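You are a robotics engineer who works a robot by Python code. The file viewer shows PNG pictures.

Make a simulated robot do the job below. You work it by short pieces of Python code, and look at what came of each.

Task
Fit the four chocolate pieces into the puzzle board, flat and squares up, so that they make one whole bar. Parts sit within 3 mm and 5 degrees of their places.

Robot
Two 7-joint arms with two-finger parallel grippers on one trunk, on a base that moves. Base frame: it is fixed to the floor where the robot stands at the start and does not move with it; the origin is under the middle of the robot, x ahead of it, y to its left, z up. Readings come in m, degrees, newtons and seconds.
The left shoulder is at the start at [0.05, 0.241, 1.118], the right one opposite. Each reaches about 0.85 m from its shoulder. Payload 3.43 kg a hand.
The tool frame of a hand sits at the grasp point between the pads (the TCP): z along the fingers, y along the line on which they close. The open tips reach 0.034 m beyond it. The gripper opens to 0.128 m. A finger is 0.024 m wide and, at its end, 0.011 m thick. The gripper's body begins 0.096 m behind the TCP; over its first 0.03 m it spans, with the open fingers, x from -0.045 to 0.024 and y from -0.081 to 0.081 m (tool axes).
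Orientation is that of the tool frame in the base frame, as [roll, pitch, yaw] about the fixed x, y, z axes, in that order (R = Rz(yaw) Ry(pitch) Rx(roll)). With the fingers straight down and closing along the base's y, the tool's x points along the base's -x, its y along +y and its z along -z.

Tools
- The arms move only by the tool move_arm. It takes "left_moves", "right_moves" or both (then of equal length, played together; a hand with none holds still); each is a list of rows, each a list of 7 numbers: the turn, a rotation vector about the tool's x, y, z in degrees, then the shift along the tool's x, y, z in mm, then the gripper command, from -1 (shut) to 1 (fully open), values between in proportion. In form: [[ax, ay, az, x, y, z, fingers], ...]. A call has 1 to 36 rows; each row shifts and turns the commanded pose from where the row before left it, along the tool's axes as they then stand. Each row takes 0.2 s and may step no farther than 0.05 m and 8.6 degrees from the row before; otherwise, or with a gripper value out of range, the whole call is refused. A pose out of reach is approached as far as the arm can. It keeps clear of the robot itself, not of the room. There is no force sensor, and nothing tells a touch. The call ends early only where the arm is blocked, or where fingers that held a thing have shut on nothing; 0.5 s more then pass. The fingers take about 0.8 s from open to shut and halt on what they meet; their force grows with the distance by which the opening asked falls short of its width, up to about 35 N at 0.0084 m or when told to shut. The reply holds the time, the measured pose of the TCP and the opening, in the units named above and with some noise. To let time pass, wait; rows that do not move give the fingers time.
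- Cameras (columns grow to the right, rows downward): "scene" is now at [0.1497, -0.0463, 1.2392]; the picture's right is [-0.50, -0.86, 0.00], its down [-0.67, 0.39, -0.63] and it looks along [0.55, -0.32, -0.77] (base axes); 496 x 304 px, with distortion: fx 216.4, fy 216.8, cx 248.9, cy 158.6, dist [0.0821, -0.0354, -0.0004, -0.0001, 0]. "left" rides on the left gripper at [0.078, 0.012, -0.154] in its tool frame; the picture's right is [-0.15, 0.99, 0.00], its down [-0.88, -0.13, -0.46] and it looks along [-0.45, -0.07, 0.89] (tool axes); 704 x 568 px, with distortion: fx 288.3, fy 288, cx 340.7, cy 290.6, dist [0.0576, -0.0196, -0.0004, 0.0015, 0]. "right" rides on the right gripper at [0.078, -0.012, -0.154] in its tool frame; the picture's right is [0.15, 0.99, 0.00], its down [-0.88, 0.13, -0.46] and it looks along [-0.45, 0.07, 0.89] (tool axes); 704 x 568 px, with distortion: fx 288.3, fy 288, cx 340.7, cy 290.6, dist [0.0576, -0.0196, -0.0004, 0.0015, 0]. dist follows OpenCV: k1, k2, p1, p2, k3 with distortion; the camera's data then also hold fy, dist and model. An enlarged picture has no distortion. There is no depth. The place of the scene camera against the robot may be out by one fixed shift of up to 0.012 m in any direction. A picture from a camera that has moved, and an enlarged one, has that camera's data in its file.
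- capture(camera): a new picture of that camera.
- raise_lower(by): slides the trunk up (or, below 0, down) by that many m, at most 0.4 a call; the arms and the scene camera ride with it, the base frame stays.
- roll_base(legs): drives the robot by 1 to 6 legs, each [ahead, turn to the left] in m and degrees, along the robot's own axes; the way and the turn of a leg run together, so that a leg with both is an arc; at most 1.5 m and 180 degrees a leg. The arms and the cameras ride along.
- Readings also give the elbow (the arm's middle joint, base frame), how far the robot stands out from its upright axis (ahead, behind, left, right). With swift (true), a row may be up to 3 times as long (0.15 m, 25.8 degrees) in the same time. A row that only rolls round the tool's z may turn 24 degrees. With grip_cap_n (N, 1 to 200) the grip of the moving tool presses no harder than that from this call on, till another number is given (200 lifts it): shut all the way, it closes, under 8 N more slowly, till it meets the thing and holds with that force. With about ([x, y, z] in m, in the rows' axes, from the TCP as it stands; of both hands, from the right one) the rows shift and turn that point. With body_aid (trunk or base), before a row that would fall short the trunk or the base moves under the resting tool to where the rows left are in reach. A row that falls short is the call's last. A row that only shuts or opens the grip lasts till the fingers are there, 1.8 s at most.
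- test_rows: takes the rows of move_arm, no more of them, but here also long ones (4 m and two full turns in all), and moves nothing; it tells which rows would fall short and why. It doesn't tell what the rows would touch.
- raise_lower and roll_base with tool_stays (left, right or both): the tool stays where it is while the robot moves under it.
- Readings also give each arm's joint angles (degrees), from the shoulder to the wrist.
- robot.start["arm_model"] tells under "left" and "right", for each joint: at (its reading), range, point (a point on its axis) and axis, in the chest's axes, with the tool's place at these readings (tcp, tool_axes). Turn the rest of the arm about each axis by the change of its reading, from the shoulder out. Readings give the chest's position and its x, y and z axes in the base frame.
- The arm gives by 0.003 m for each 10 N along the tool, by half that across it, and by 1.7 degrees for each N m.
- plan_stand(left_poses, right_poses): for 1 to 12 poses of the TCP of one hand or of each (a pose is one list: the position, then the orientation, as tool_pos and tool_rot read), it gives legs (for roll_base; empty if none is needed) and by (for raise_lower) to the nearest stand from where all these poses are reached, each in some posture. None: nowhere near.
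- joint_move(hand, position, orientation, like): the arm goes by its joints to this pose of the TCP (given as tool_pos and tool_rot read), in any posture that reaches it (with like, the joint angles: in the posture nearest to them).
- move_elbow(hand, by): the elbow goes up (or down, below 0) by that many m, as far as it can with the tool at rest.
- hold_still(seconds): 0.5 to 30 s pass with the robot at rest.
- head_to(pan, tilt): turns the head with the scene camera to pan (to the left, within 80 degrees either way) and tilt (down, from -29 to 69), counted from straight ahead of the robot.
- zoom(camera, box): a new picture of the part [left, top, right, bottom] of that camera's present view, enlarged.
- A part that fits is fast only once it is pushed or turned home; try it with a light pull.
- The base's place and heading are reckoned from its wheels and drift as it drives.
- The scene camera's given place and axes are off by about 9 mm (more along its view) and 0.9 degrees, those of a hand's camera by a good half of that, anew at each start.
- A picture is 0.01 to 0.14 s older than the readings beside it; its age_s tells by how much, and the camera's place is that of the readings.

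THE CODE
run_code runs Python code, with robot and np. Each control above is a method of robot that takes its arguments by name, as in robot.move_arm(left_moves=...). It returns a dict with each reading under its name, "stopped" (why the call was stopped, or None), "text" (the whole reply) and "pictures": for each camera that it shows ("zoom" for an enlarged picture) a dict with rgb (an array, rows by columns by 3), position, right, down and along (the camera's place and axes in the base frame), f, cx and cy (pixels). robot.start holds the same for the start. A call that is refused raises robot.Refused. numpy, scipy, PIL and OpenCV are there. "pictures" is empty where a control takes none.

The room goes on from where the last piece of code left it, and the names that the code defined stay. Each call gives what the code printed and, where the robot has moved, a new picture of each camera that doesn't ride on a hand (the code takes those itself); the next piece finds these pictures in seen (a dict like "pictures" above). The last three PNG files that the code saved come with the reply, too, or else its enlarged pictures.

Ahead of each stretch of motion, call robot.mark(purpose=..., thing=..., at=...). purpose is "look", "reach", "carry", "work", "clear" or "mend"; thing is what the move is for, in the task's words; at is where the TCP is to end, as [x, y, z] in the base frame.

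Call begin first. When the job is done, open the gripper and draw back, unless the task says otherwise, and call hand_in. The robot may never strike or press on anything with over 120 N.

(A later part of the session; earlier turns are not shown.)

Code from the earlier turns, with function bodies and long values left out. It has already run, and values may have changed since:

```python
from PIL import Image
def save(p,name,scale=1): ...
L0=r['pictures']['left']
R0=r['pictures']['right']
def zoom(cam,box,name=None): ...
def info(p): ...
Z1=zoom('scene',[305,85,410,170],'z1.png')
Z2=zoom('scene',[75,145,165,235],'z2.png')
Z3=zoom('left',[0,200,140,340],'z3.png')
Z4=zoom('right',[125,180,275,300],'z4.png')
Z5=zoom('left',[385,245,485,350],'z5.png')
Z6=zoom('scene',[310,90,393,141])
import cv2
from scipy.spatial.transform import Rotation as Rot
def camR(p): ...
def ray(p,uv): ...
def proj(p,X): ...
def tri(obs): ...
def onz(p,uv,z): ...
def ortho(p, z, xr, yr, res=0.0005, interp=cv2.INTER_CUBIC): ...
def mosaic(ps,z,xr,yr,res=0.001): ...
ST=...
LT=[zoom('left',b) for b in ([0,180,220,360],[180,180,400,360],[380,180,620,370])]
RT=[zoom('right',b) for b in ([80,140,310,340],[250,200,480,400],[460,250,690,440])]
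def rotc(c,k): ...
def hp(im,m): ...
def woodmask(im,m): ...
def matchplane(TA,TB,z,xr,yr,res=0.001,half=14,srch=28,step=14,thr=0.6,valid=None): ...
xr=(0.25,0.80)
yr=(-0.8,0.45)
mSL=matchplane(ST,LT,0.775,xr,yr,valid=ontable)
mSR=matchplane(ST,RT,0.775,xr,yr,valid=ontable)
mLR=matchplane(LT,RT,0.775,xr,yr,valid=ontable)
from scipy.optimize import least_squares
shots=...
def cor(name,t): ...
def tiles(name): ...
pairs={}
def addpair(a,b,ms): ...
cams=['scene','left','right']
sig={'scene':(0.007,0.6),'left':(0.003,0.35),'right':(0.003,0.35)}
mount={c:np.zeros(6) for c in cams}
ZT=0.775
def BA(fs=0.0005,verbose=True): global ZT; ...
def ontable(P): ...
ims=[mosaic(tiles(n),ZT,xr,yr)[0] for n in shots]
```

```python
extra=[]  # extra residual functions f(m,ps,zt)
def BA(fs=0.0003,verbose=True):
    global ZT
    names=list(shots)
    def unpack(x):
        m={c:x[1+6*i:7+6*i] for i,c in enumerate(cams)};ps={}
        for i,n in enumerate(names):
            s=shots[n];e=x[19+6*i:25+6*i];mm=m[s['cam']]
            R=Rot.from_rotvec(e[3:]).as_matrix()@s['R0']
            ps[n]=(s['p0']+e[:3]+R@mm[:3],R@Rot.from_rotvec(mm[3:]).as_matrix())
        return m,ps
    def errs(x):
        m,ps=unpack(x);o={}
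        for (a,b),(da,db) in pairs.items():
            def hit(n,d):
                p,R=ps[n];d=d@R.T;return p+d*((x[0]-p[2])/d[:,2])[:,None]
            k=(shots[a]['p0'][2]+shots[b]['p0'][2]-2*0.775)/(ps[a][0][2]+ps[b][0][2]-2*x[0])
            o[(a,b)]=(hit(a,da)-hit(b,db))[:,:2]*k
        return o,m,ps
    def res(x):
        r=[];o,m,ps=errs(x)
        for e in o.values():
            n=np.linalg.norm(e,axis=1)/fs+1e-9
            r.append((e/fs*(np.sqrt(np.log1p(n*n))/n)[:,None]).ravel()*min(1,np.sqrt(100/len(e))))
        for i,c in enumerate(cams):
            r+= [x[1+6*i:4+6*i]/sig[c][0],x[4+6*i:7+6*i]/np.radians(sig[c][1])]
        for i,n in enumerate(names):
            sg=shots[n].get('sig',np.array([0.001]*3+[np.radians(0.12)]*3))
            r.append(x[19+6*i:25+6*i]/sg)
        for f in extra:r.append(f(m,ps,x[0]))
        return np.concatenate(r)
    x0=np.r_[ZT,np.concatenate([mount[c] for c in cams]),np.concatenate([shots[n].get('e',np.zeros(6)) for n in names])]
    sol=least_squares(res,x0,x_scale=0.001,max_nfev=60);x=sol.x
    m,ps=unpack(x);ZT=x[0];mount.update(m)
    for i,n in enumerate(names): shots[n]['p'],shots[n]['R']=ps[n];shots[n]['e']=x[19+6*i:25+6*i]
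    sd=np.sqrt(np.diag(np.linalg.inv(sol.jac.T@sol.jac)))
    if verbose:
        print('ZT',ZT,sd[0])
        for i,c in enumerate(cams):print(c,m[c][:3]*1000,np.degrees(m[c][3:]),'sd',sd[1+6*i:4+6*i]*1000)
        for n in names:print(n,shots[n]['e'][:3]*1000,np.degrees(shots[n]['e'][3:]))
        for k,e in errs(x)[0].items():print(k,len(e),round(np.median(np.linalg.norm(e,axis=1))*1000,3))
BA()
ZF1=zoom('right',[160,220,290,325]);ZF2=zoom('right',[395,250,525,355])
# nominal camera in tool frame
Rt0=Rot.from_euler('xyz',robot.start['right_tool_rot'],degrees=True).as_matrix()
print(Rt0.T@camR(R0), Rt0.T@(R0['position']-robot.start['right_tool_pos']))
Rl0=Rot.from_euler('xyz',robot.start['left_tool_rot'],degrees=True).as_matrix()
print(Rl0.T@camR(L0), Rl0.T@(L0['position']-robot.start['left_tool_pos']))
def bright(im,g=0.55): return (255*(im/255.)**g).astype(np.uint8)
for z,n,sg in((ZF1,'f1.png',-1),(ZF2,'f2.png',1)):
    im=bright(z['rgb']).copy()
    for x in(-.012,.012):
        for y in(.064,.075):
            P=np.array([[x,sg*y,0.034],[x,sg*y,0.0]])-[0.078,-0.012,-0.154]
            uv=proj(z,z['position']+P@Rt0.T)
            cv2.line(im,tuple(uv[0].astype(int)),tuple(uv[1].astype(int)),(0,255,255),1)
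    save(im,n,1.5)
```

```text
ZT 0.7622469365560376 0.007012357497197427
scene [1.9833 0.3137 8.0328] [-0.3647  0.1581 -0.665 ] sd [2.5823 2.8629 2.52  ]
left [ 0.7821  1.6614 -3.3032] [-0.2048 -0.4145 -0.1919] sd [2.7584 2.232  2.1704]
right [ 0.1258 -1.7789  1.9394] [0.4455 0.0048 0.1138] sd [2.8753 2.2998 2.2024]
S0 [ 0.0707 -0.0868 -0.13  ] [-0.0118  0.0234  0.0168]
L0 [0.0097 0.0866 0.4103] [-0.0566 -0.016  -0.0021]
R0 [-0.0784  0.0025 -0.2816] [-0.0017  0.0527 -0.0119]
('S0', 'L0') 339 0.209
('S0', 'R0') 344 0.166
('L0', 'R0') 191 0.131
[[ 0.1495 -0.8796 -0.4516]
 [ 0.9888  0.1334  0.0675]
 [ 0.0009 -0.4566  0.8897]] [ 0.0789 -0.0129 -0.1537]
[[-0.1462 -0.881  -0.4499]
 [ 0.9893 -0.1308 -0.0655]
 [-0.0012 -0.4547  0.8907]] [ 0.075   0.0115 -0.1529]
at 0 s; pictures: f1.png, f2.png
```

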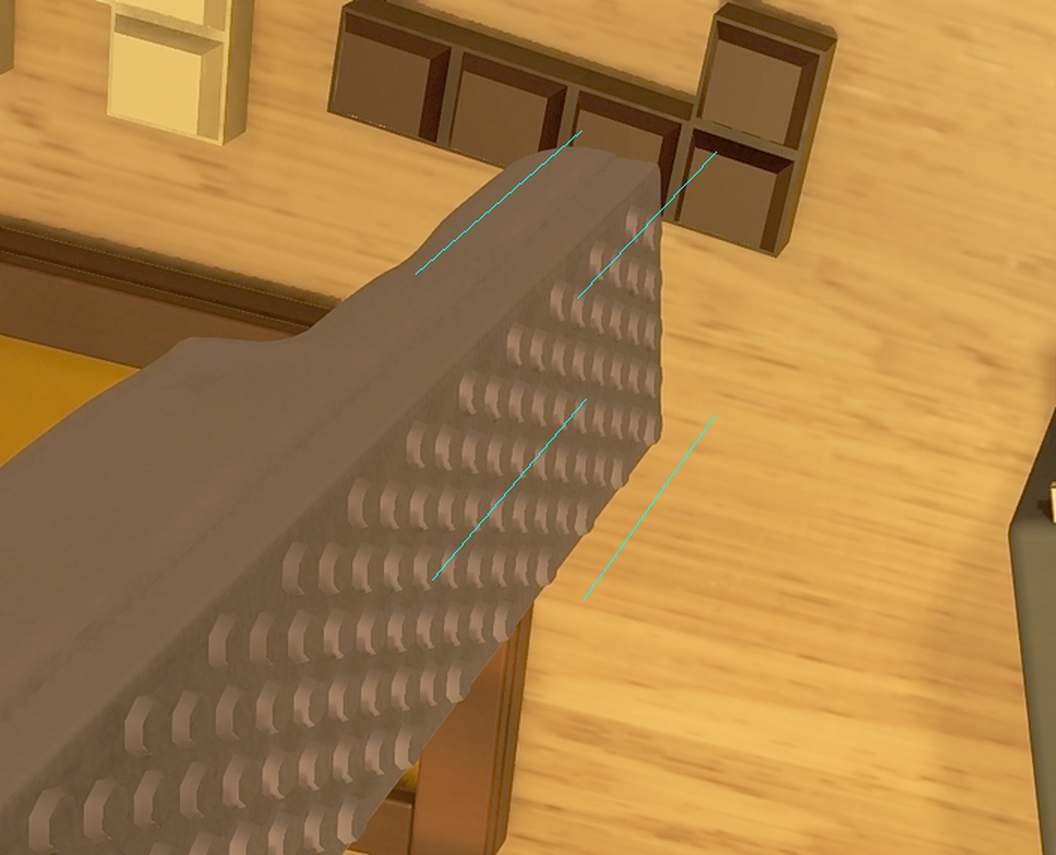

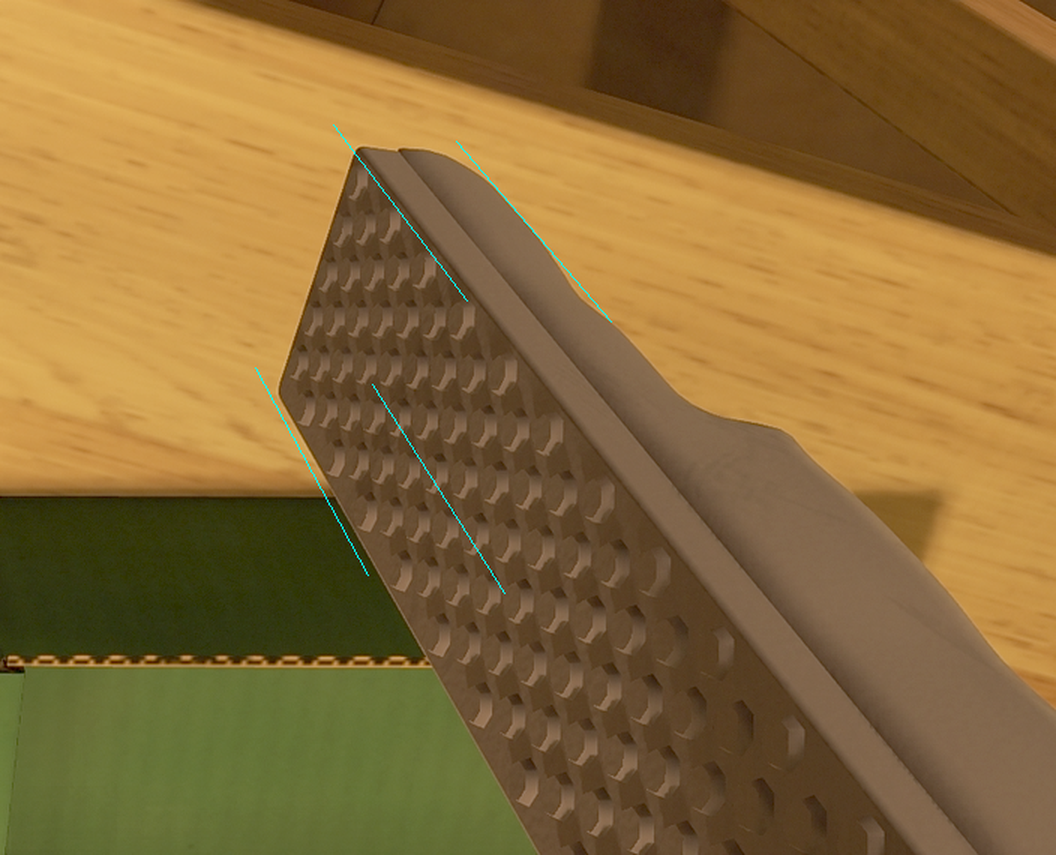

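```python
ZU_s=zoom('scene',[325,115,408,166]);ZU_r=zoom('right',[115,180,232,275]);ZB_l=zoom('left',[0,250,122,345])
def crop(p,box,s,name=None,g=0.6):
    im=Image.fromarray(bright(p['rgb'],g)).crop(box);im=im.resize((im.width*s,im.height*s),Image.BICUBIC)
    if name: im.save(name)
    return lambda u,v:(box[0]+(u+0.5)/s-0.5,box[1]+(v+0.5)/s-0.5)
fa=crop(ZU_s,(230,50,460,220),5,'a.png')
fb=crop(ZU_r,(130,70,480,370),3,'b.png')
fc=crop(ZB_l,(0,0,704,570),2,'c.png')
```

```text
at 0 s; pictures: a.png, b.png, c.png
```

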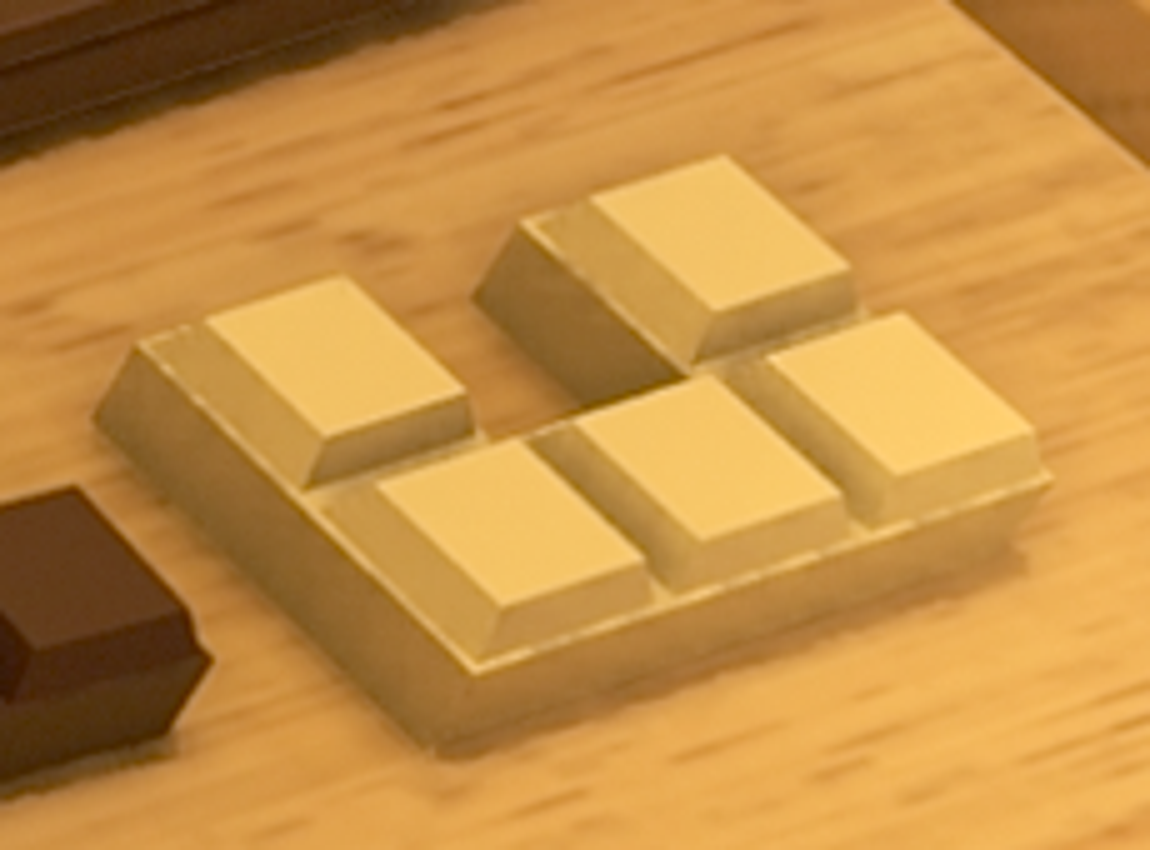

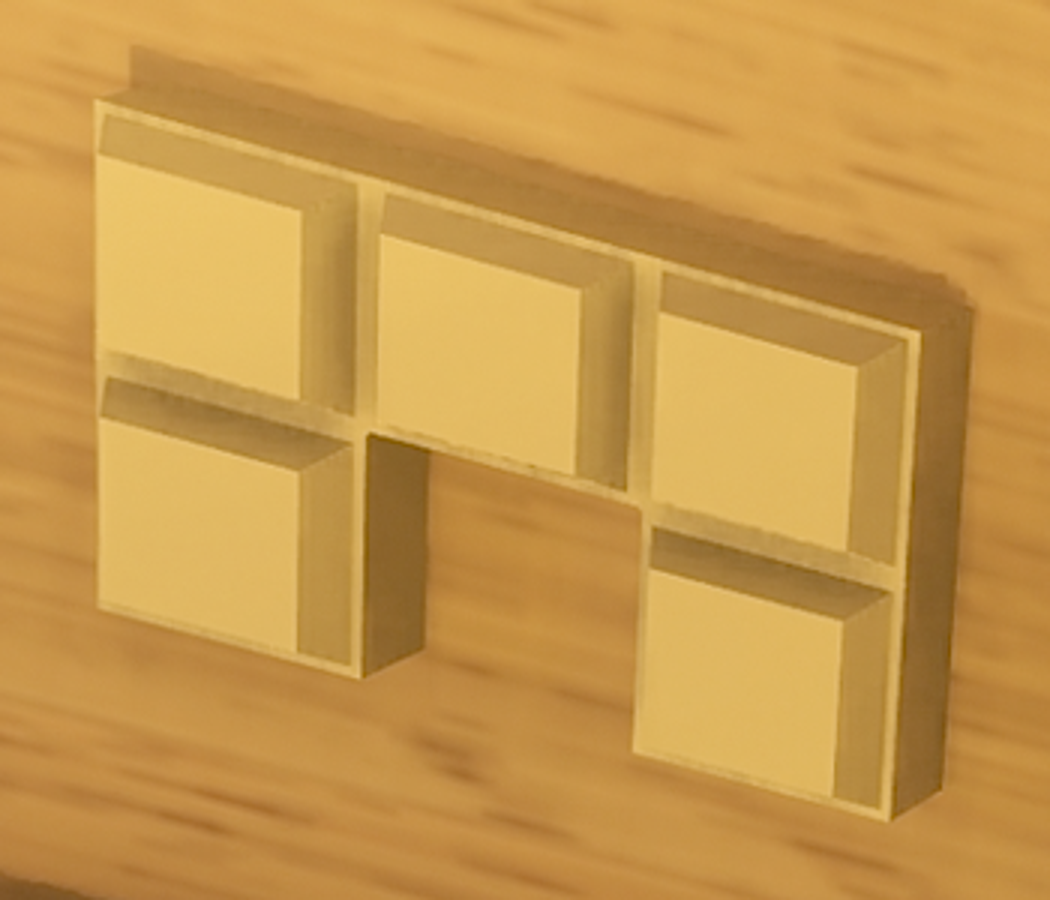

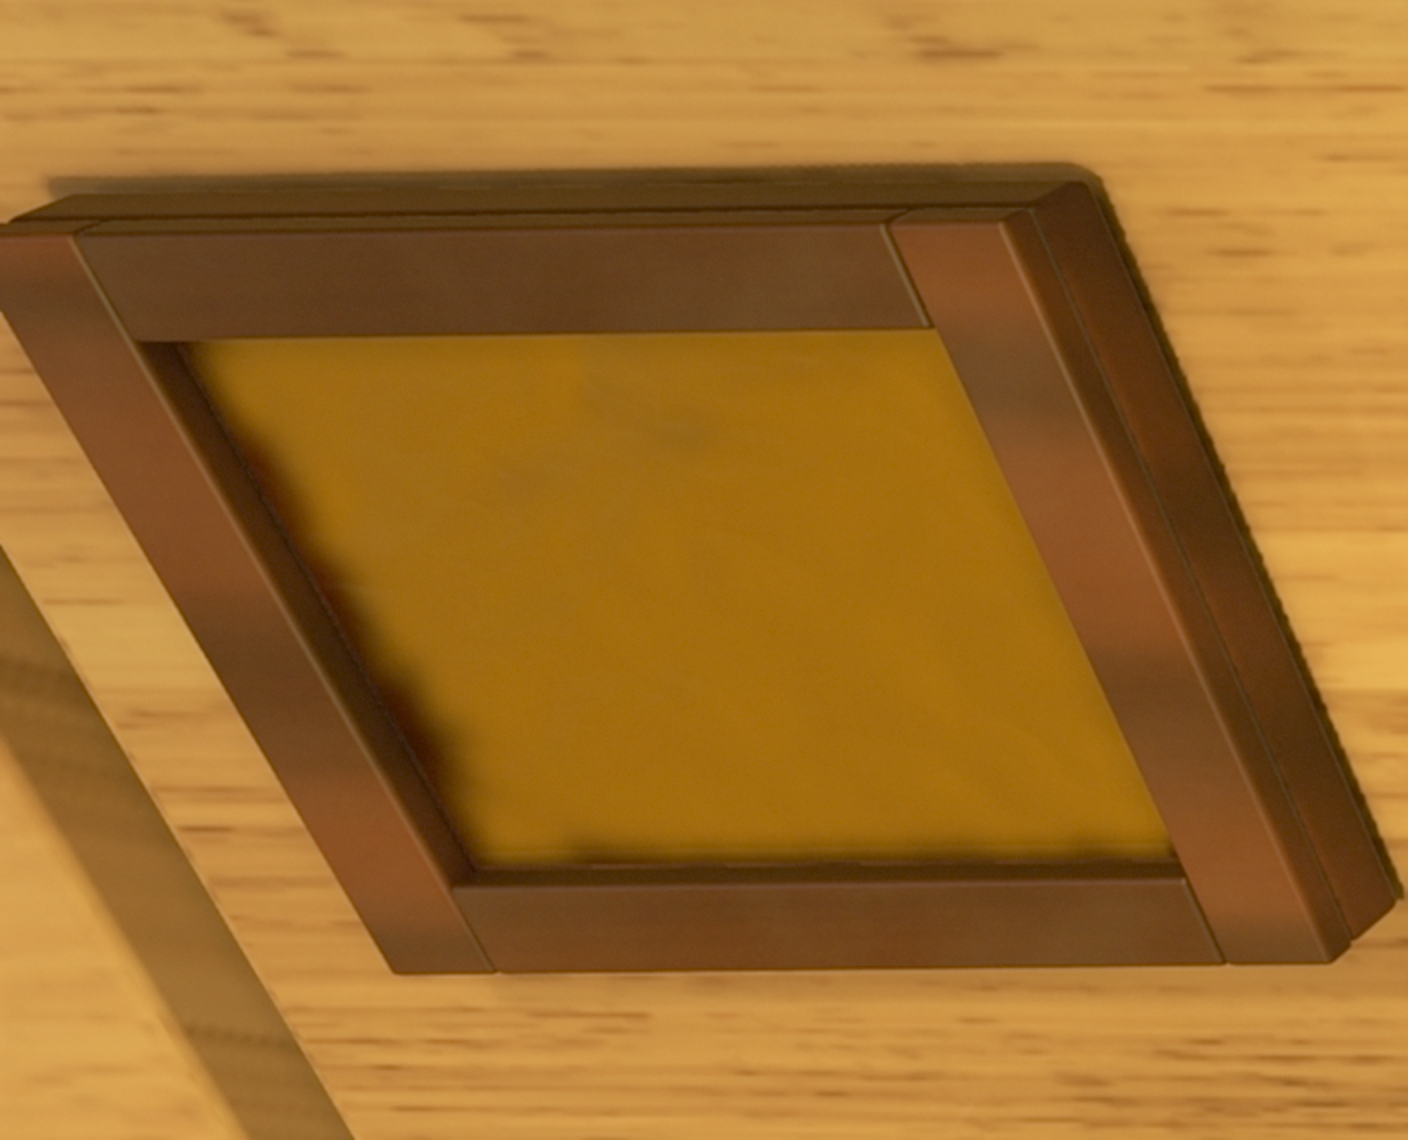

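```python
A=cor('S0',ZU_s);B=cor('R0',ZU_r);C=cor('L0',ZB_l)
pts={'slab nl':((476,670),(920,332)),'slab nr':((1053,480),(95,99)),'slab fl':((134,347),(891,821)),'bot fl':((92,420),(942,789)),'slab f2':((520,222),(361,679)),'bot f2':((470,297),(424,648)),
'top nl':((503,607),(857,366)),'top nr':((1032,428),(99,152)),'top fl':((206,321),(833,798)),'top f2':((590,200),(296,652)),'top n2':((898,475),(301,211))}
X={}
for k,(a,b) in pts.items():
    X[k],e=tri([(A,fa(*a)),(B,fb(*b))]);print(k,X[k],round((X[k][2]-ZT)*1000,1),round(e[0]*1000,2))
d=lambda a,b:np.linalg.norm(X[a]-X[b])*1000
print(d('slab nl','slab nr'),d('slab nl','slab fl'),d('slab fl','slab f2'),d('top nl','top n2'),d('top nr','top n2'))
S6=cor('S0',Z6)
for k,(a,b) in {'nl':((389,432),(930,327)),'nr':((766,315),(133,341)),'fr':((523,107),(452,886)),'fl':((169,206),(1186,878)),'fr floor':((514,124),(477,868))}.items():
    X[k],e=tri([(S6,(a[0]/2-.25,a[1]/2-.25)),(C,fc(*b))]);print(k,X[k],round((X[k][2]-ZT)*1000,1),round(e[0]*1000,2))
print(d('nl','nr'),d('fl','fr'),d('nl','fl'),d('nr','fr'))
ZG_s=zoom('scene',[70,40,250,215]);ZG_l=zoom('left',[250,225,470,385])
fa=crop(ZG_s,(100,0,400,305),4,'a.png');fb=crop(ZG_l,(0,0,704,570),2,'b.png')
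```

```text
slab nl [ 0.3345 -0.5818  0.775 ] 12.7 0.11
slab nr [ 0.3245 -0.6536  0.7737] 11.4 0.14
slab fl [ 0.3817 -0.5891  0.7736] 11.4 0.34
bot fl [ 0.3815 -0.5888  0.7637] 1.5 0.32
slab f2 [ 0.3747 -0.6367  0.7744] 12.1 0.3
bot f2 [ 0.3746 -0.6365  0.7639] 1.6 0.16
top nl [ 0.3371 -0.5856  0.7794] 17.1 0.2
top nr [ 0.3278 -0.6503  0.7794] 17.2 0.0
top fl [ 0.378  -0.5915  0.7794] 17.1 0.44
top f2 [ 0.3712 -0.6396  0.779 ] 16.8 0.37
top n2 [ 0.3302 -0.6333  0.7795] 17.3 0.24
72.48609174862207 47.855930360411406 48.07437691877133 48.17777731778173 17.234322025128332
nl [ 0.4412 -0.5438  0.7802] 18.0 0.16
nr [ 0.4266 -0.6668  0.7786] 16.3 0.09
fr [ 0.5236 -0.6777  0.7794] 17.2 0.21
fl [ 0.5399 -0.5589  0.7781] 15.8 0.14
fr floor [ 0.523  -0.6765  0.7749] 12.6 0.35
123.91947020008351 119.97468292388223 99.87722158038585 97.62728627080398
at 0 s; pictures: a.png, b.png
```

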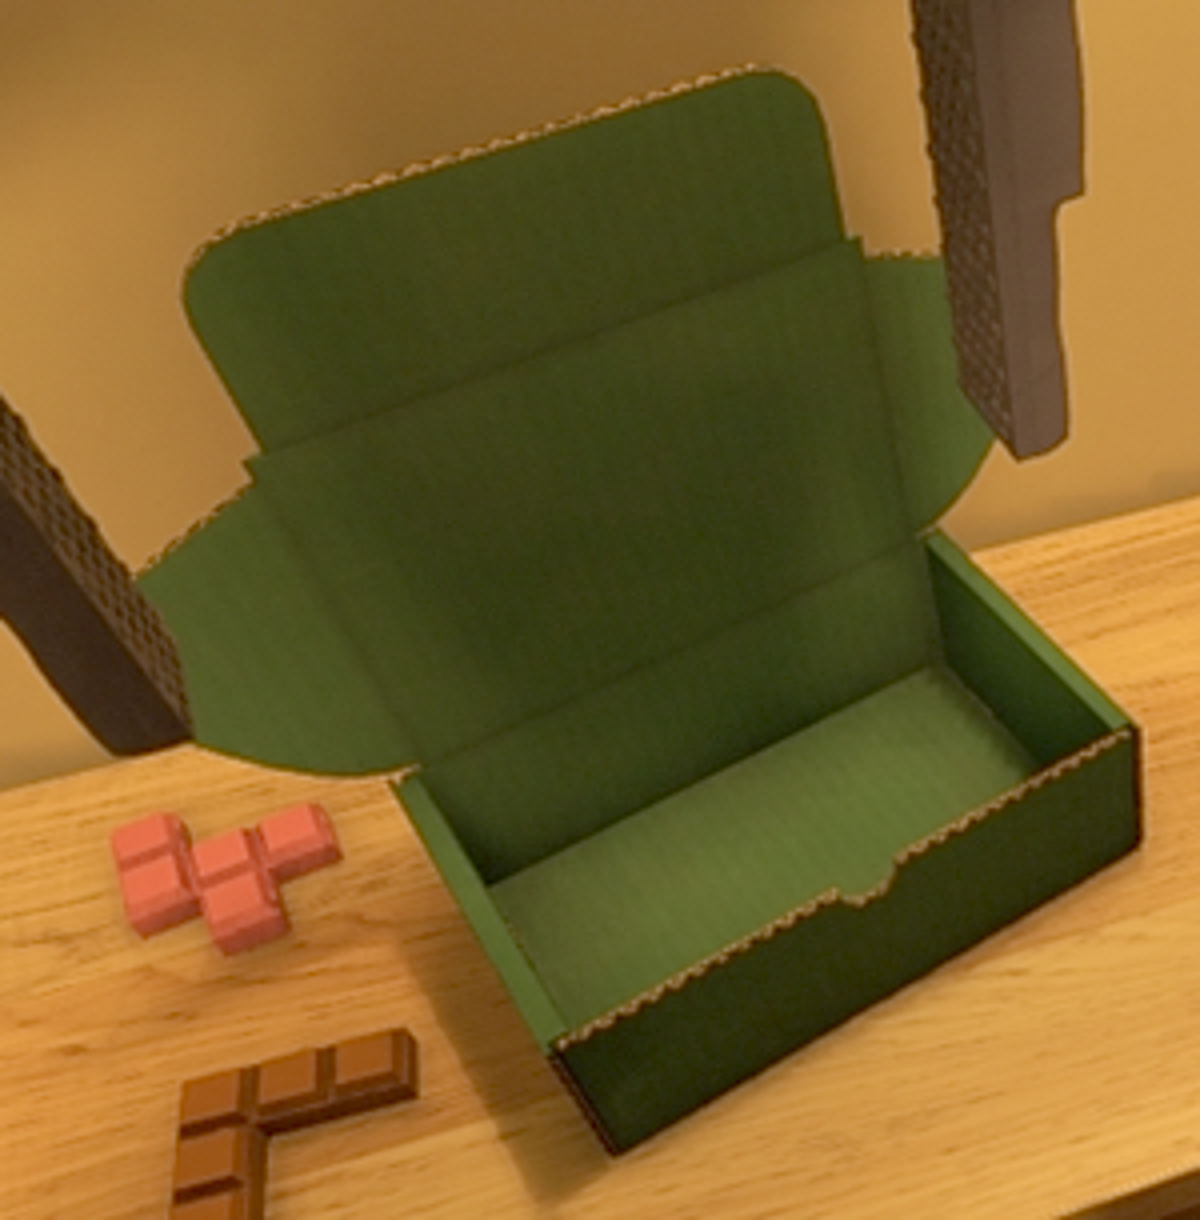

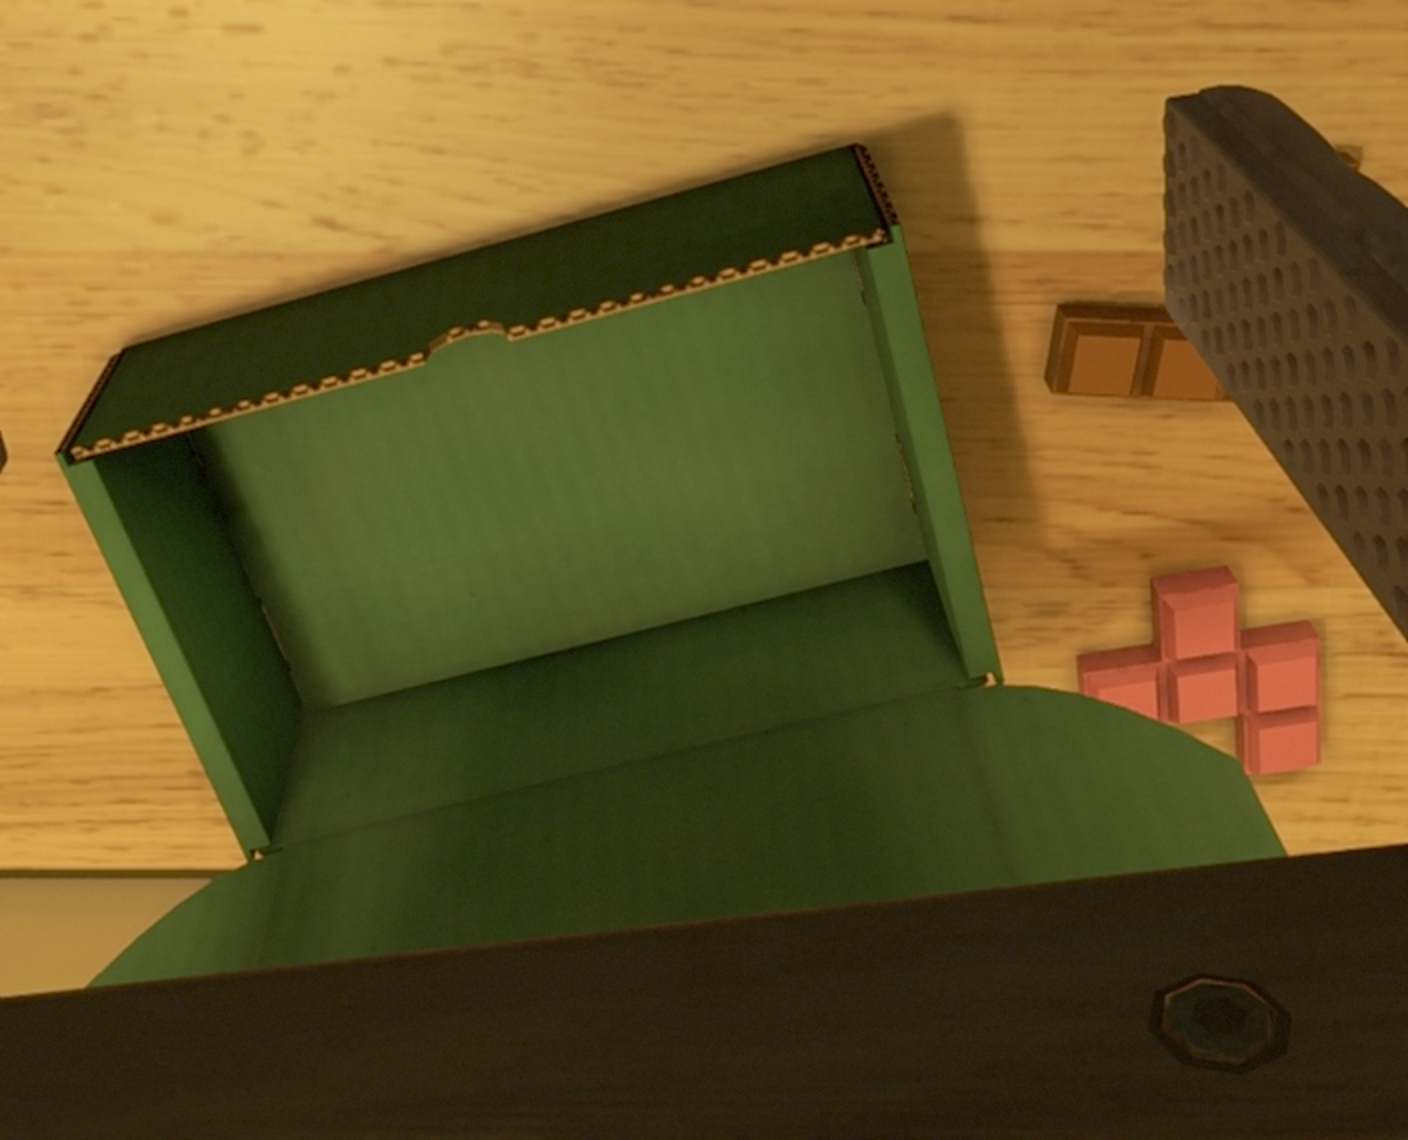

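```python
A=cor('S0',ZG_s);B=cor('L0',ZG_l)
for k,(a,b) in {'hinge L':((393,780),(1000,683)),'hinge R':((937,530),(250,858)),'front L':((552,1050),(897,229)),'front R':((1138,728),(58,455)),'flap':((192,740),(1238,757))}.items():
    X[k],e=tri([(A,fa(*a)),(B,fb(*b))]);print(k,X[k],round((X[k][2]-ZT)*1000,1),round(e[0]*1000,2))
h=X['hinge L']-X['hinge R'];h/=np.linalg.norm(h)
def onplane(p,uv,P0,n):
    o,d=ray(p,uv);return o+d*((P0-o)@n)/(d@n)
print('lid top L',onplane(A,fa(245,462),X['hinge L']-0.003*h,h),'R',onplane(A,fa(860,237),X['hinge R']+0.003*h,h))
print('tuck L',onplane(A,fa(184,292),X['hinge L']-0.01*h,h),onplane(A,fa(160,250),X['hinge L']-0.01*h,h),'R',onplane(A,fa(810,55),X['hinge R']+0.01*h,h))
for s in (0.03,0.04,0.05,0.06):
    print(s,'flap low',onplane(B,fb(1238,757),X['hinge L']+s*h,h),'flap top',onplane(A,fa(135,578),X['hinge L']+s*h,h))
print('F',[onz(B,fb(*uv),ZT+0.016) for uv in((1198,627),(1205,693),(1282,680),(1288,745),(1128,706))])
for uv in ((1100,700),(1150,715),(1200,737),(1238,757)):
    best=min((tri([(A,fa(u,np.interp(u,[192,250,300,350,390],[740,760,772,776,772]))),(B,fb(*uv))])[1][0],u) for u in range(150,390,2))
    u=best[1];print(uv,best,tri([(A,fa(u,np.interp(u,[192,250,300,350,390],[740,760,772,776,772]))),(B,fb(*uv))])[0])
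print('table back edge',onz(A,fa(0,790),ZT),onz(A,fa(1200,497),ZT))
save(bright(mosaic(tiles('S0'),ZT+0.016,(0.40,0.80),(-0.1,0.3),0.0004)[0],0.7),'m.png')
```

```text
hinge L [0.5872 0.0169 0.8296] 67.3 0.62
hinge R [ 0.6175 -0.1994  0.8291] 66.9 0.05
front L [ 0.4512 -0.0024  0.8333] 71.1 0.84
front R [ 0.4819 -0.2176  0.8316] 69.4 0.09
flap [0.5825 0.0626 0.8786] 116.3 4.02
lid top L [-0.1056 -0.0842  1.395 ] R [ 0.635  -0.1941  0.948 ]
tuck L [ 0.2998 -0.0341  1.1576] [ 0.3011 -0.0339  1.1609] R [ 0.6321 -0.1876  1.012 ]
0.03 flap low [0.5051 0.0354 0.98  ] flap top [0.5927 0.0478 0.9309]
0.04 flap low [0.5442 0.0511 0.9294] flap top [0.7155 0.0752 0.8467]
0.05 flap low [0.5834 0.0668 0.8787] flap top [0.8382 0.1027 0.7625]
0.06 flap low [0.6225 0.0825 0.8281] flap top [0.961  0.1302 0.6782]
F [array([0.611 , 0.0854, 0.7782]), array([0.6353, 0.0876, 0.7782]), array([0.6339, 0.1108, 0.7782]), array([0.6585, 0.1132, 0.7782]), array([0.6368, 0.0642, 0.7782])]
(1100, 700) (np.float64(8.240046583302791e-05), 294) [0.5771 0.0384 0.857 ]
(1150, 715) (np.float64(8.043817122262168e-05), 246) [0.5727 0.0471 0.8719]
(1200, 737) (np.float64(7.488192554842168e-05), 194) [0.569  0.0549 0.8881]
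(1238, 757) (np.float64(9.424864124120574e-06), 160) [0.5794 0.0652 0.8838]
table back edge [0.73   0.1639 0.7622] [ 0.6558 -0.3429  0.7622]
at 0 s; pictures: m.png
```

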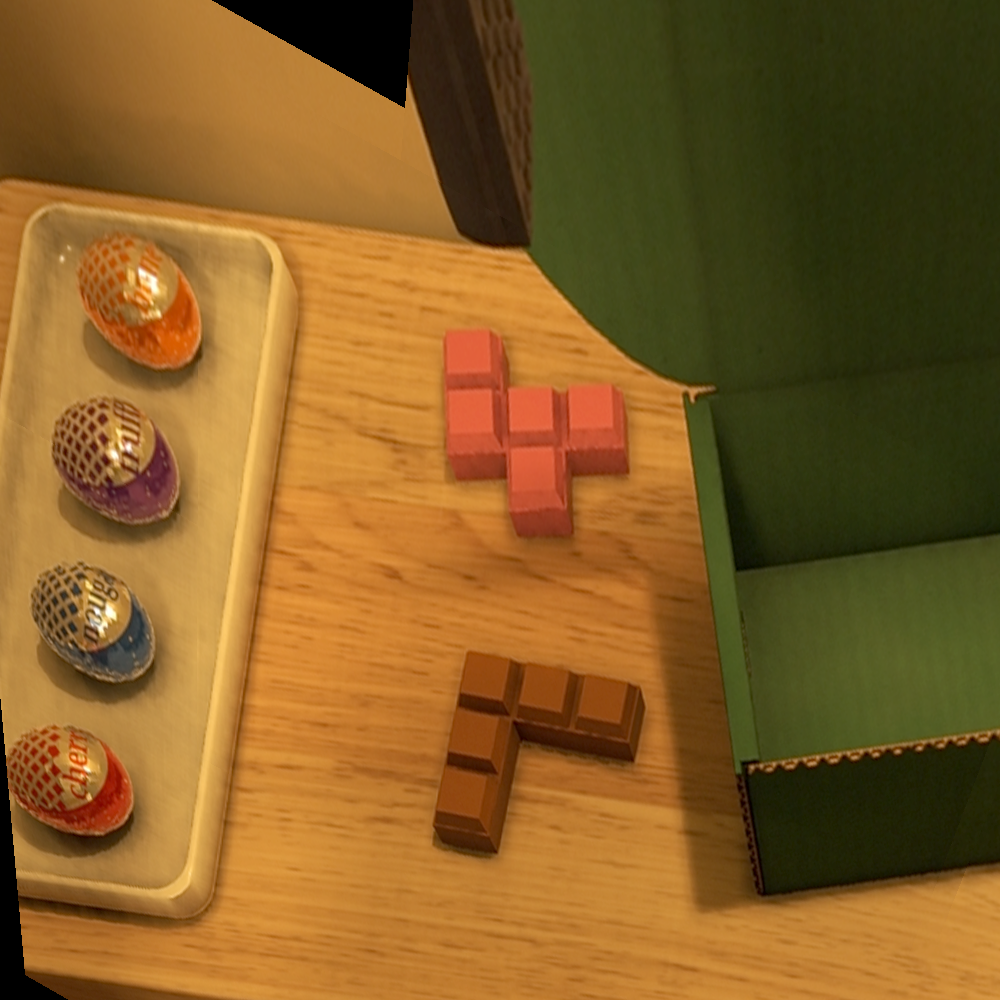

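```python
from scipy.spatial.transform import Slerp
def Rtool(phi,lean=0):
    # phi: heading of the tool's x (camera side); lean>0: top of the hand leans to the camera side
    R=Rot.from_euler('xyz',[180,0,phi],degrees=True)
    return R*Rot.from_euler('y',-lean,degrees=True)
def g_of(w): return float(np.clip(w/0.064-1,-1,1))
cmd={h:dict(p=np.array(robot.start[h+'_tool_pos'],float),R=Rtool(180),g=1.0) for h in('left','right')}
def rows_from(h,poses):
    p=cmd[h]['p'];R=cmd[h]['R'];rows=[]
    for q,S,g in poses:
        rows.append([*map(float,(R.inv()*S).as_rotvec(degrees=True)),*map(float,R.inv().apply(q-p)*1000),float(g)]);p,R=q,S
    return rows
def path(way,step=0.04,astep=8.0,blend=0.04,n=None,ease=True):
    # way: rows of x,y,z,phi,lean,g ; rounded corners, eased ends
    W=np.array(way,float)
    def L(d): return np.maximum(np.linalg.norm(d[...,:3],axis=-1)/step,np.linalg.norm(d[...,3:5],axis=-1)/astep)
    pts=[W[0]]
    for i in range(1,len(W)-1):
        a=W[i-1]-W[i];b=W[i+1]-W[i]
        A=W[i]+a*min(0.5,blend/max(np.linalg.norm(a[:3]),1e-6));B=W[i]+b*min(0.5,blend/max(np.linalg.norm(b[:3]),1e-6))
        for t in np.linspace(0,1,15):pts.append((1-t)**2*A+2*t*(1-t)*W[i]+t*t*B)
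    pts.append(W[-1]);pts=np.array(pts)
    s=np.r_[0,np.cumsum(L(np.diff(pts,axis=0))+1e-9)]
    def wts(n): return np.minimum(1,np.minimum(np.arange(1,n+1)*0.4,np.arange(n,0,-1)*0.3)) if ease else np.ones(n)
    if n is None:
        n=1
        while wts(n).sum()<s[-1]:n+=1
    u=np.cumsum(wts(n));u=u/u[-1]*s[-1]
    Q=np.array([np.interp(u,s,pts[:,k]) for k in range(6)]).T
    return [(q[:3],Rtool(q[3],q[4]),q[5]) for q in Q]
cur={h:np.r_[cmd[h]['p'],180,0,1.0] for h in cmd}
log=[]
def go(h,way,test=False,mv={},quiet=False,**kw):
    global last
    poses=path([cur[h]]+[list(w) for w in way],**kw);rows=rows_from(h,poses)
    if test:
        r=robot.test_rows(**{h+'_moves':rows});print(len(rows),r['text']);return r
    r=robot.move_arm(**{h+'_moves':rows},**mv);last=r
    cmd[h].update(p=poses[-1][0],R=poses[-1][1],g=poses[-1][2]);cur[h]=np.array(way[-1],float)
    Rm=Rot.from_euler('xyz',r[h+'_tool_rot'],degrees=True)
    log.append((h,cur[h].copy(),{k:v for k,v in r.items() if k!='pictures'}))
    print(len(rows),'rows; t',r['time'],'stopped',r['stopped'],'pos',r[h+'_tool_pos'],'err mm',(np.array(r[h+'_tool_pos'])-cmd[h]['p'])*1000,'rot err',(Rm*cmd[h]['R'].inv()).as_rotvec(degrees=True),'w',r[h+'_gripper_width'])
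    print('  joints',r[h+'_joint angles'],'elbow',r[h+'_elbow'],'chest',r['chest position'],r['robot x, y, heading'])
    return r
def FK(h,r):
    m=robot.start['arm_model'][h];q=np.array(r[h+'_joint angles'])-m['at']
    P=np.array(m['point']+[m['tcp']],float);Ax=np.array(m['axis'],float);T=np.array(m['tool_axes'],float)
    for i in range(7):
        R=Rot.from_rotvec(Ax[i]/np.linalg.norm(Ax[i])*q[i],degrees=True)
        P[i+1:]=P[i]+R.apply(P[i+1:]-P[i]);T=R.apply(T)
        if i<6:Ax[i+1:]=R.apply(Ax[i+1:])
    C=np.array(r['chest axes']);return np.array(r['chest position'])+P@C,(T@C).T
print(Rtool(184,8).apply([0,0,-0.235]))
go('left',[[0.34,0.15,1.10,180,0,1],[0.27,0.31,1.10,180,0,1]],test=True)
pose=lambda x,y,z,phi,lean=0:[x,y,z,*map(float,Rtool(phi,lean).as_euler('xyz',degrees=True))]
print(robot.plan_stand(right_poses=[pose(0.661,0.113,0.803,184,8),pose(0.661,0.113,0.9,184,8),pose(0.515,-0.665,0.815,82,8),pose(0.35,-0.62,0.803,-8),pose(0.44,-0.63,0.815,-8,5)])['text'])
Bq=cor('L0',L0);print('front edge',onz(Bq,(200,192),ZT),onz(Bq,(350,192),ZT),onz(Bq,(612,192),ZT))
```

```text
[-0.0326 -0.0023  0.2327]
12 every row is in reach
legs: [[0.15, 0.0], [0.0, 15.0]]
by: 0.0
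front edge [ 0.332  -0.2914  0.7622] [ 0.366  -0.0499  0.7622] [0.4309 0.3571 0.7622]
at 0 s; pictures: scene
```

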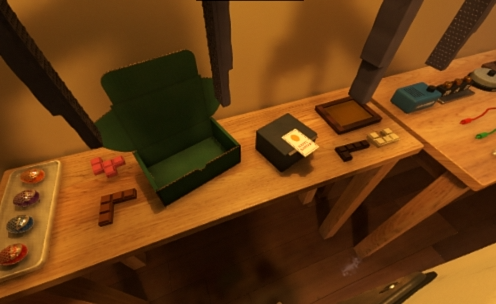

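```python
robot.mark(purpose='clear',thing='left hand, out of the way to the chocolate pieces',at=[0.27,0.31,1.10])
r=go('left',[[0.34,0.15,1.10,180,0,1],[0.27,0.31,1.10,180,0,1]],blend=0.1)
print(r['text']);print(FK('left',r)[0][-1],FK('right',r)[0][-1]);print(r['pictures'].keys())
def addshot(name,cam,ts,sg=None):
    s=dict(cam=cam,tiles=ts);s['p0']=np.array(ts[0]['position']);s['R0']=camR(ts[0]);m=mount[cam]
    s['p']=s['p0']+s['R0']@m[:3];s['R']=s['R0']@Rot.from_rotvec(m[3:]).as_matrix()
    s['read']={k:v for k,v in last.items() if k!='pictures'};s['cur']={h:cur[h].copy() for h in cur}
    if sg is not None:s['sig']=sg
    shots[name]=s
def cap(cam,name=None,s=1):
    p=robot.capture(camera=cam)['pictures'][cam]
    if name: save(bright(p['rgb'],0.7),name,s)
    return p
L1=cap('left','l.png',1.5);info(L1);R1=cap('right');info(R1);S1=cap('scene','s.png',2);info(S1)
```

```text
12 rows; t 2.9 stopped None pos [0.2698, 0.307, 1.0992] err mm [-0.2 -3.  -0.8] rot err [-0.1  0.   0. ] w 0.128
  joints [135.4, 73.0, -91.0, 125.1, -52.2, 115.2, -119.3] elbow [0.1245, 0.5318, 1.1993] chest [0.0011, 0.0003, 1.1182] [-0.0004, -0.0009, 0.1]
time: 2.9
left_tool_pos: [0.2698, 0.307, 1.0992]
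left_tool_rot: [-179.9, 0.0, 180.0]
left_gripper_width: 0.128
left_joint angles: [135.4, 73.0, -91.0, 125.1, -52.2, 115.2, -119.3]
left_elbow: [0.1245, 0.5318, 1.1993]
right_tool_pos: [0.283, -0.338, 1.1088]
right_tool_rot: [-180.0, 0.0, 179.8]
right_gripper_width: 0.128
right_joint angles: [1.0, 113.0, 35.1, 120.3, -50.6, 105.7, -136.7]
right_elbow: [0.0651, -0.5226, 1.2508]
left joints allow a turn about the tool's z of: [50.0, -300.0]
trunk travel left (down, up): [-0.29, 0.111]
robot x, y, heading: [-0.0004, -0.0009, 0.1]
stands out: [0.331, 0.28, 0.594, 0.594]
chest position: [0.0011, 0.0003, 1.1182]
chest axes: [[1.0, 0.0, -0.0001], [0.0, 1.0, 0.0], [0.0001, 0.0, 1.0]]
head pan, tilt: [-30.2, 50.6]
[0.2724 0.3074 1.0995] [ 0.2841 -0.3377  1.108 ]
dict_keys([])
{'position': array([0.1945, 0.3187, 1.2548]), 'right': array([ 0.1459,  0.9893, -0.0021]), 'down': array([ 0.8811, -0.129 ,  0.4549]), 'along': array([ 0.4497, -0.0683, -0.8905]), 'f': 288.3, 'cx': 340.7, 'cy': 290.6, 'fy': 288.0, 'dist': array([ 0.0576, -0.0196, -0.0004,  0.0015,  0.    ]), 'model': 'radial', 'age_s': 0.113} (568, 704, 3)
{'position': array([ 0.2041, -0.3505,  1.2626]), 'right': array([-0.1458,  0.9893, -0.0009]), 'down': array([0.8801, 0.1302, 0.4566]), 'along': array([ 0.4518,  0.0658, -0.8897]), 'f': 288.3, 'cx': 340.7, 'cy': 290.6, 'fy': 288.0, 'dist': array([ 0.0576, -0.0196, -0.0004,  0.0015,  0.    ]), 'model': 'radial', 'age_s': 0.117} (568, 704, 3)
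{'position': array([ 0.1498, -0.0463,  1.2397]), 'right': array([-0.5025, -0.8646,  0.    ]), 'down': array([-0.6681,  0.3883, -0.6347]), 'along': array([ 0.5487, -0.3189, -0.7728]), 'f': 216.4, 'cx': 248.9, 'cy': 158.6, 'fy': 216.8, 'dist': array([ 0.0821, -0.0354, -0.0004, -0.0001,  0.    ]), 'model': 'radial', 'age_s': 0.104} (304, 496, 3)
at 3 s; pictures: scene, l.png, s.png
```

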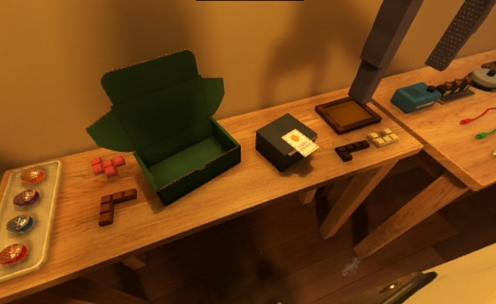

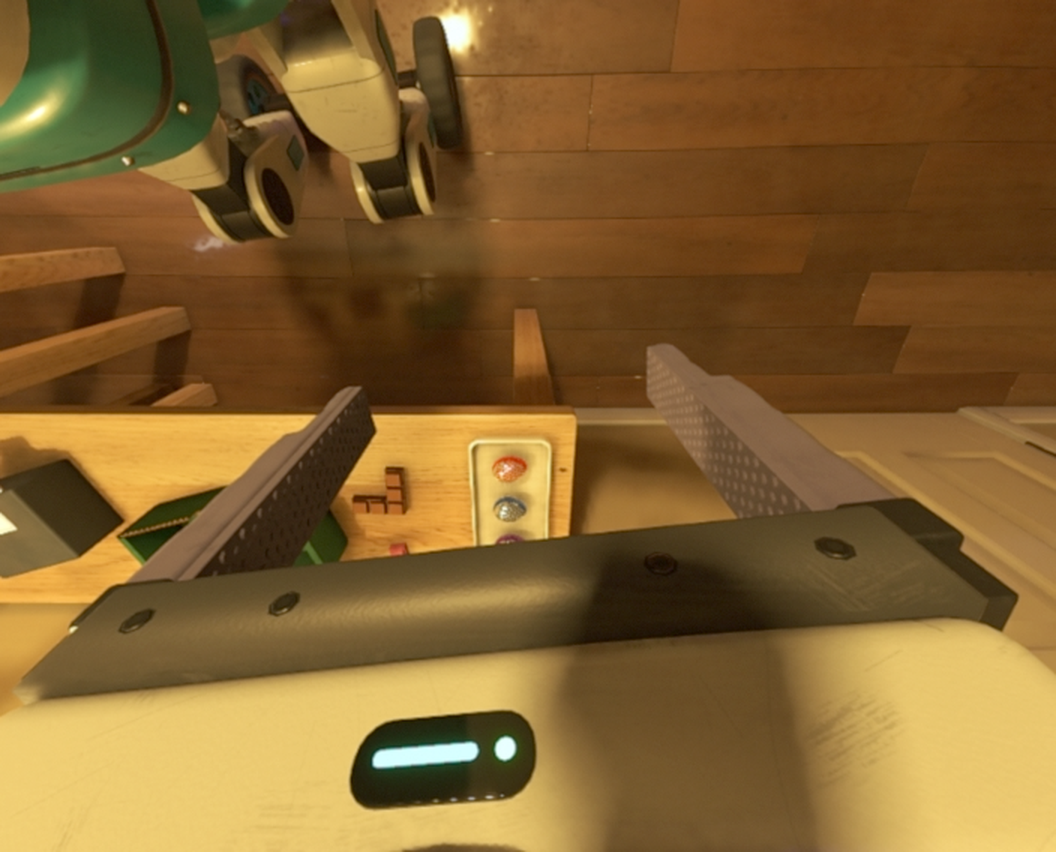

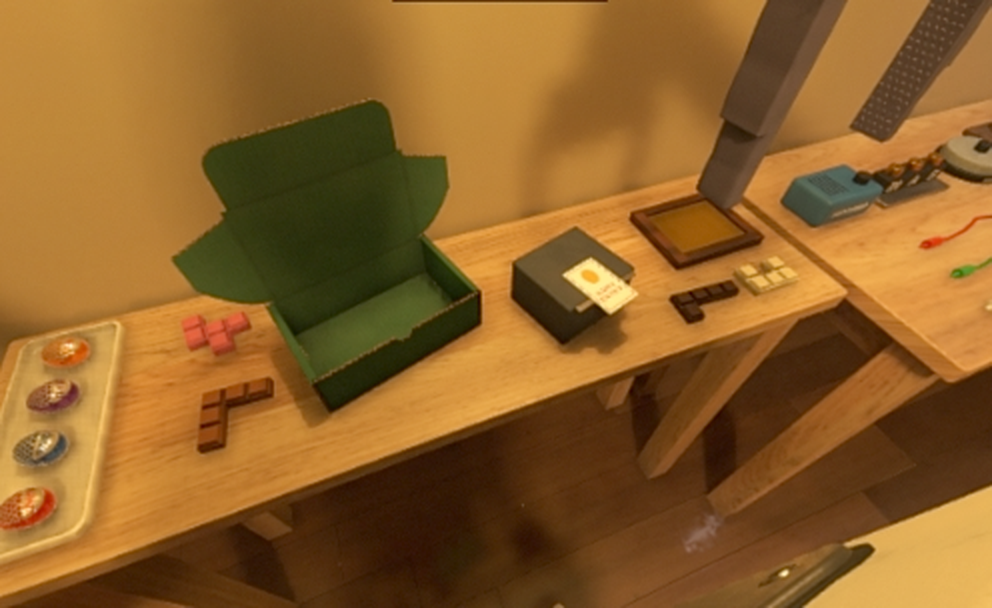

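```python
addshot('L1','left',[zoom('left',b) for b in ([0,250,200,410],[200,250,400,410])])
ZG_s2=zoom('scene',[70,40,250,215])
for a in('S0','L0','R0'):
    addpair(a,'L1',matchplane(tiles(a),tiles('L1'),ZT,xr,yr,half=12,srch=12,step=12,thr=0.7,valid=ontable))
for n in shots: shots[n]['sig']=np.array([0.0005]*3+[np.radians(0.08)]*3)
BA(0.002,False);BA()
A=cor('S0',S1);B=cor('L0',ZG_l)
for uv in ((197,290),(174,259),(186,275)):
    print(tri([(A,(uv[0]/2,uv[1]/2)),(B,fb(1238,757))]))
print('chest front',[tri([(cor('L1',L1),(u/1.5,v/1.5)),(cor('R0',R0),w)]) for (u,v),w in (((385,222),(525,162)),((240,240),(430,148)))])
print(onplane(cor('L1',L1),(150/1.5,165/1.5),np.array([0,0.06,0]),np.array([0,1.,0])),onplane(cor('L1',L1),(0,190/1.5),np.array([0,0.06,0]),np.array([0,1.,0])))
```

```text
ZT 0.7629912075150163 0.002265842453673962
scene [ 2.1067 -0.6208  7.2268] [-0.4674  0.0363 -0.5915] sd [2.113  2.1129 2.1033]
left [ 0.7639  2.5533 -4.0352] [-0.2613 -0.2672 -0.068 ] sd [2.1008 2.0905 2.0724]
right [ 0.3643 -2.7465  2.7602] [0.35   0.1374 0.2029] sd [2.1074 2.0961 2.0775]
S0 [ 0.0171 -0.0219 -0.0279] [-0.0022  0.0107  0.0079]
L0 [0.0428 0.0247 0.8025] [-0.0409  0.1053  0.0059]
R0 [-0.0338  0.0053 -0.1029] [ 0.0085  0.0197 -0.0063]
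L1 [-0.026  -0.0079 -0.6724] [ 0.0258 -0.1167 -0.0087]
('S0', 'L0') 339 0.21
('S0', 'R0') 344 0.194
('L0', 'R0') 191 0.171
('S0', 'L1') 244 0.155
('L0', 'L1') 110 0.247
('R0', 'L1') 153 0.137
(array([0.5737, 0.0629, 0.8931]), [np.float64(0.0007972047354269277), np.float64(0.0007972047354268802)])
(array([0.5031, 0.0387, 0.9851]), [np.float64(0.003533455704730575), np.float64(0.003533455704730579)])
(array([0.5353, 0.0497, 0.9432]), [np.float64(0.001539071845584917), np.float64(0.0015390718455848846)])
chest front [(array([0.1836, 0.1081, 0.4639]), [np.float64(0.00041905827991058), np.float64(0.0004190582799105999)]), (array([ 0.1806, -0.1325,  0.469 ]), [np.float64(0.0026852746184393875), np.float64(0.0026852746184393827)])]
[0.1313 0.06   0.8796] [0.1506 0.06   0.999 ]
at 3 s; pictures: 040_zoom.png, 041_zoom.png, 042_zoom.png
```

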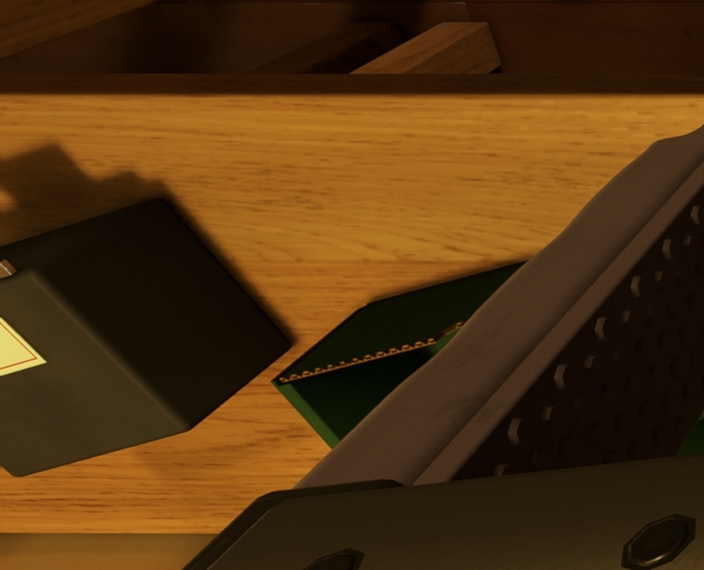

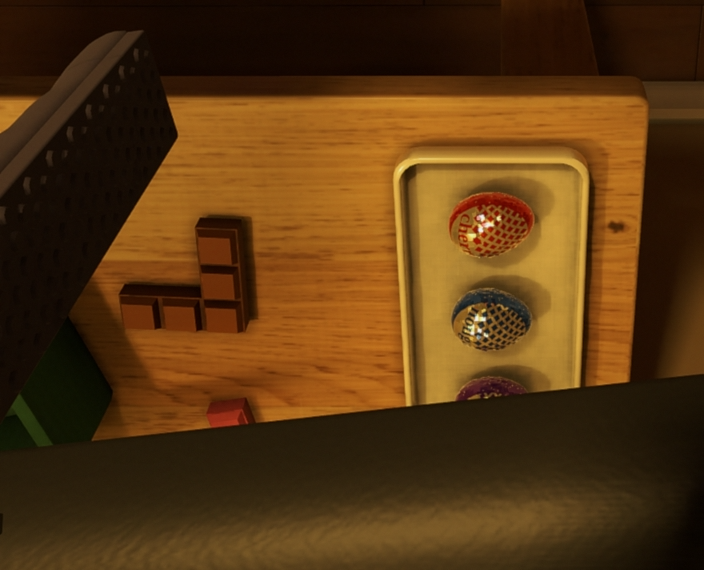

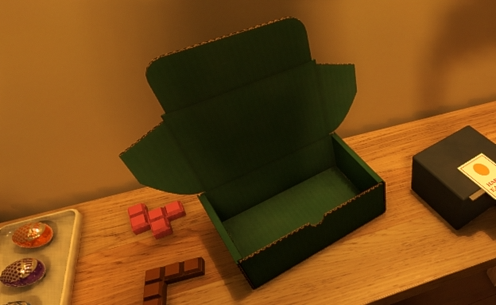

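```python
robot.mark(purpose='reach',thing='pink chocolate piece',at=[0.496,-0.256,1.19])
r=robot.roll_base(legs=[[0.15,12]]);print(r['stopped'],r['robot x, y, heading'])
if not r['stopped']:
    r=robot.raise_lower(by=0.08)
last=r;print(r['text'])
L2=cap('left','l.png',1.5);R2=cap('right','r.png',1.5);S2=cap('scene','s.png',2)
```

```text
None [0.1385, 0.0178, 11.6]
time: 6.4
left_tool_pos: [0.3445, 0.3709, 1.1774]
left_tool_rot: [179.9, 0.1, -168.1]
left_gripper_width: 0.128
left_joint angles: [135.3, 73.0, -91.0, 125.3, -52.2, 115.2, -119.1]
left_elbow: [0.1561, 0.5608, 1.276]
right_tool_pos: [0.4875, -0.2569, 1.1869]
right_tool_rot: [-180.0, 0.0, -168.3]
right_gripper_width: 0.128
right_joint angles: [1.0, 113.0, 35.0, 120.4, -50.5, 105.6, -136.7]
right_elbow: [0.3104, -0.4838, 1.3342]
trunk travel left (down, up): [-0.37, 0.031]
robot x, y, heading: [0.1387, 0.0178, 11.7]
stands out: [0.331, 0.28, 0.594, 0.594]
chest position: [0.1427, 0.0139, 1.198]
chest axes: [[0.9787, 0.2054, -0.0001], [-0.2054, 0.9787, 0.0], [0.0001, 0.0, 1.0]]
head pan, tilt: [-30.2, 50.6]
at 6 s; pictures: scene, l.png, r.png, s.png
```

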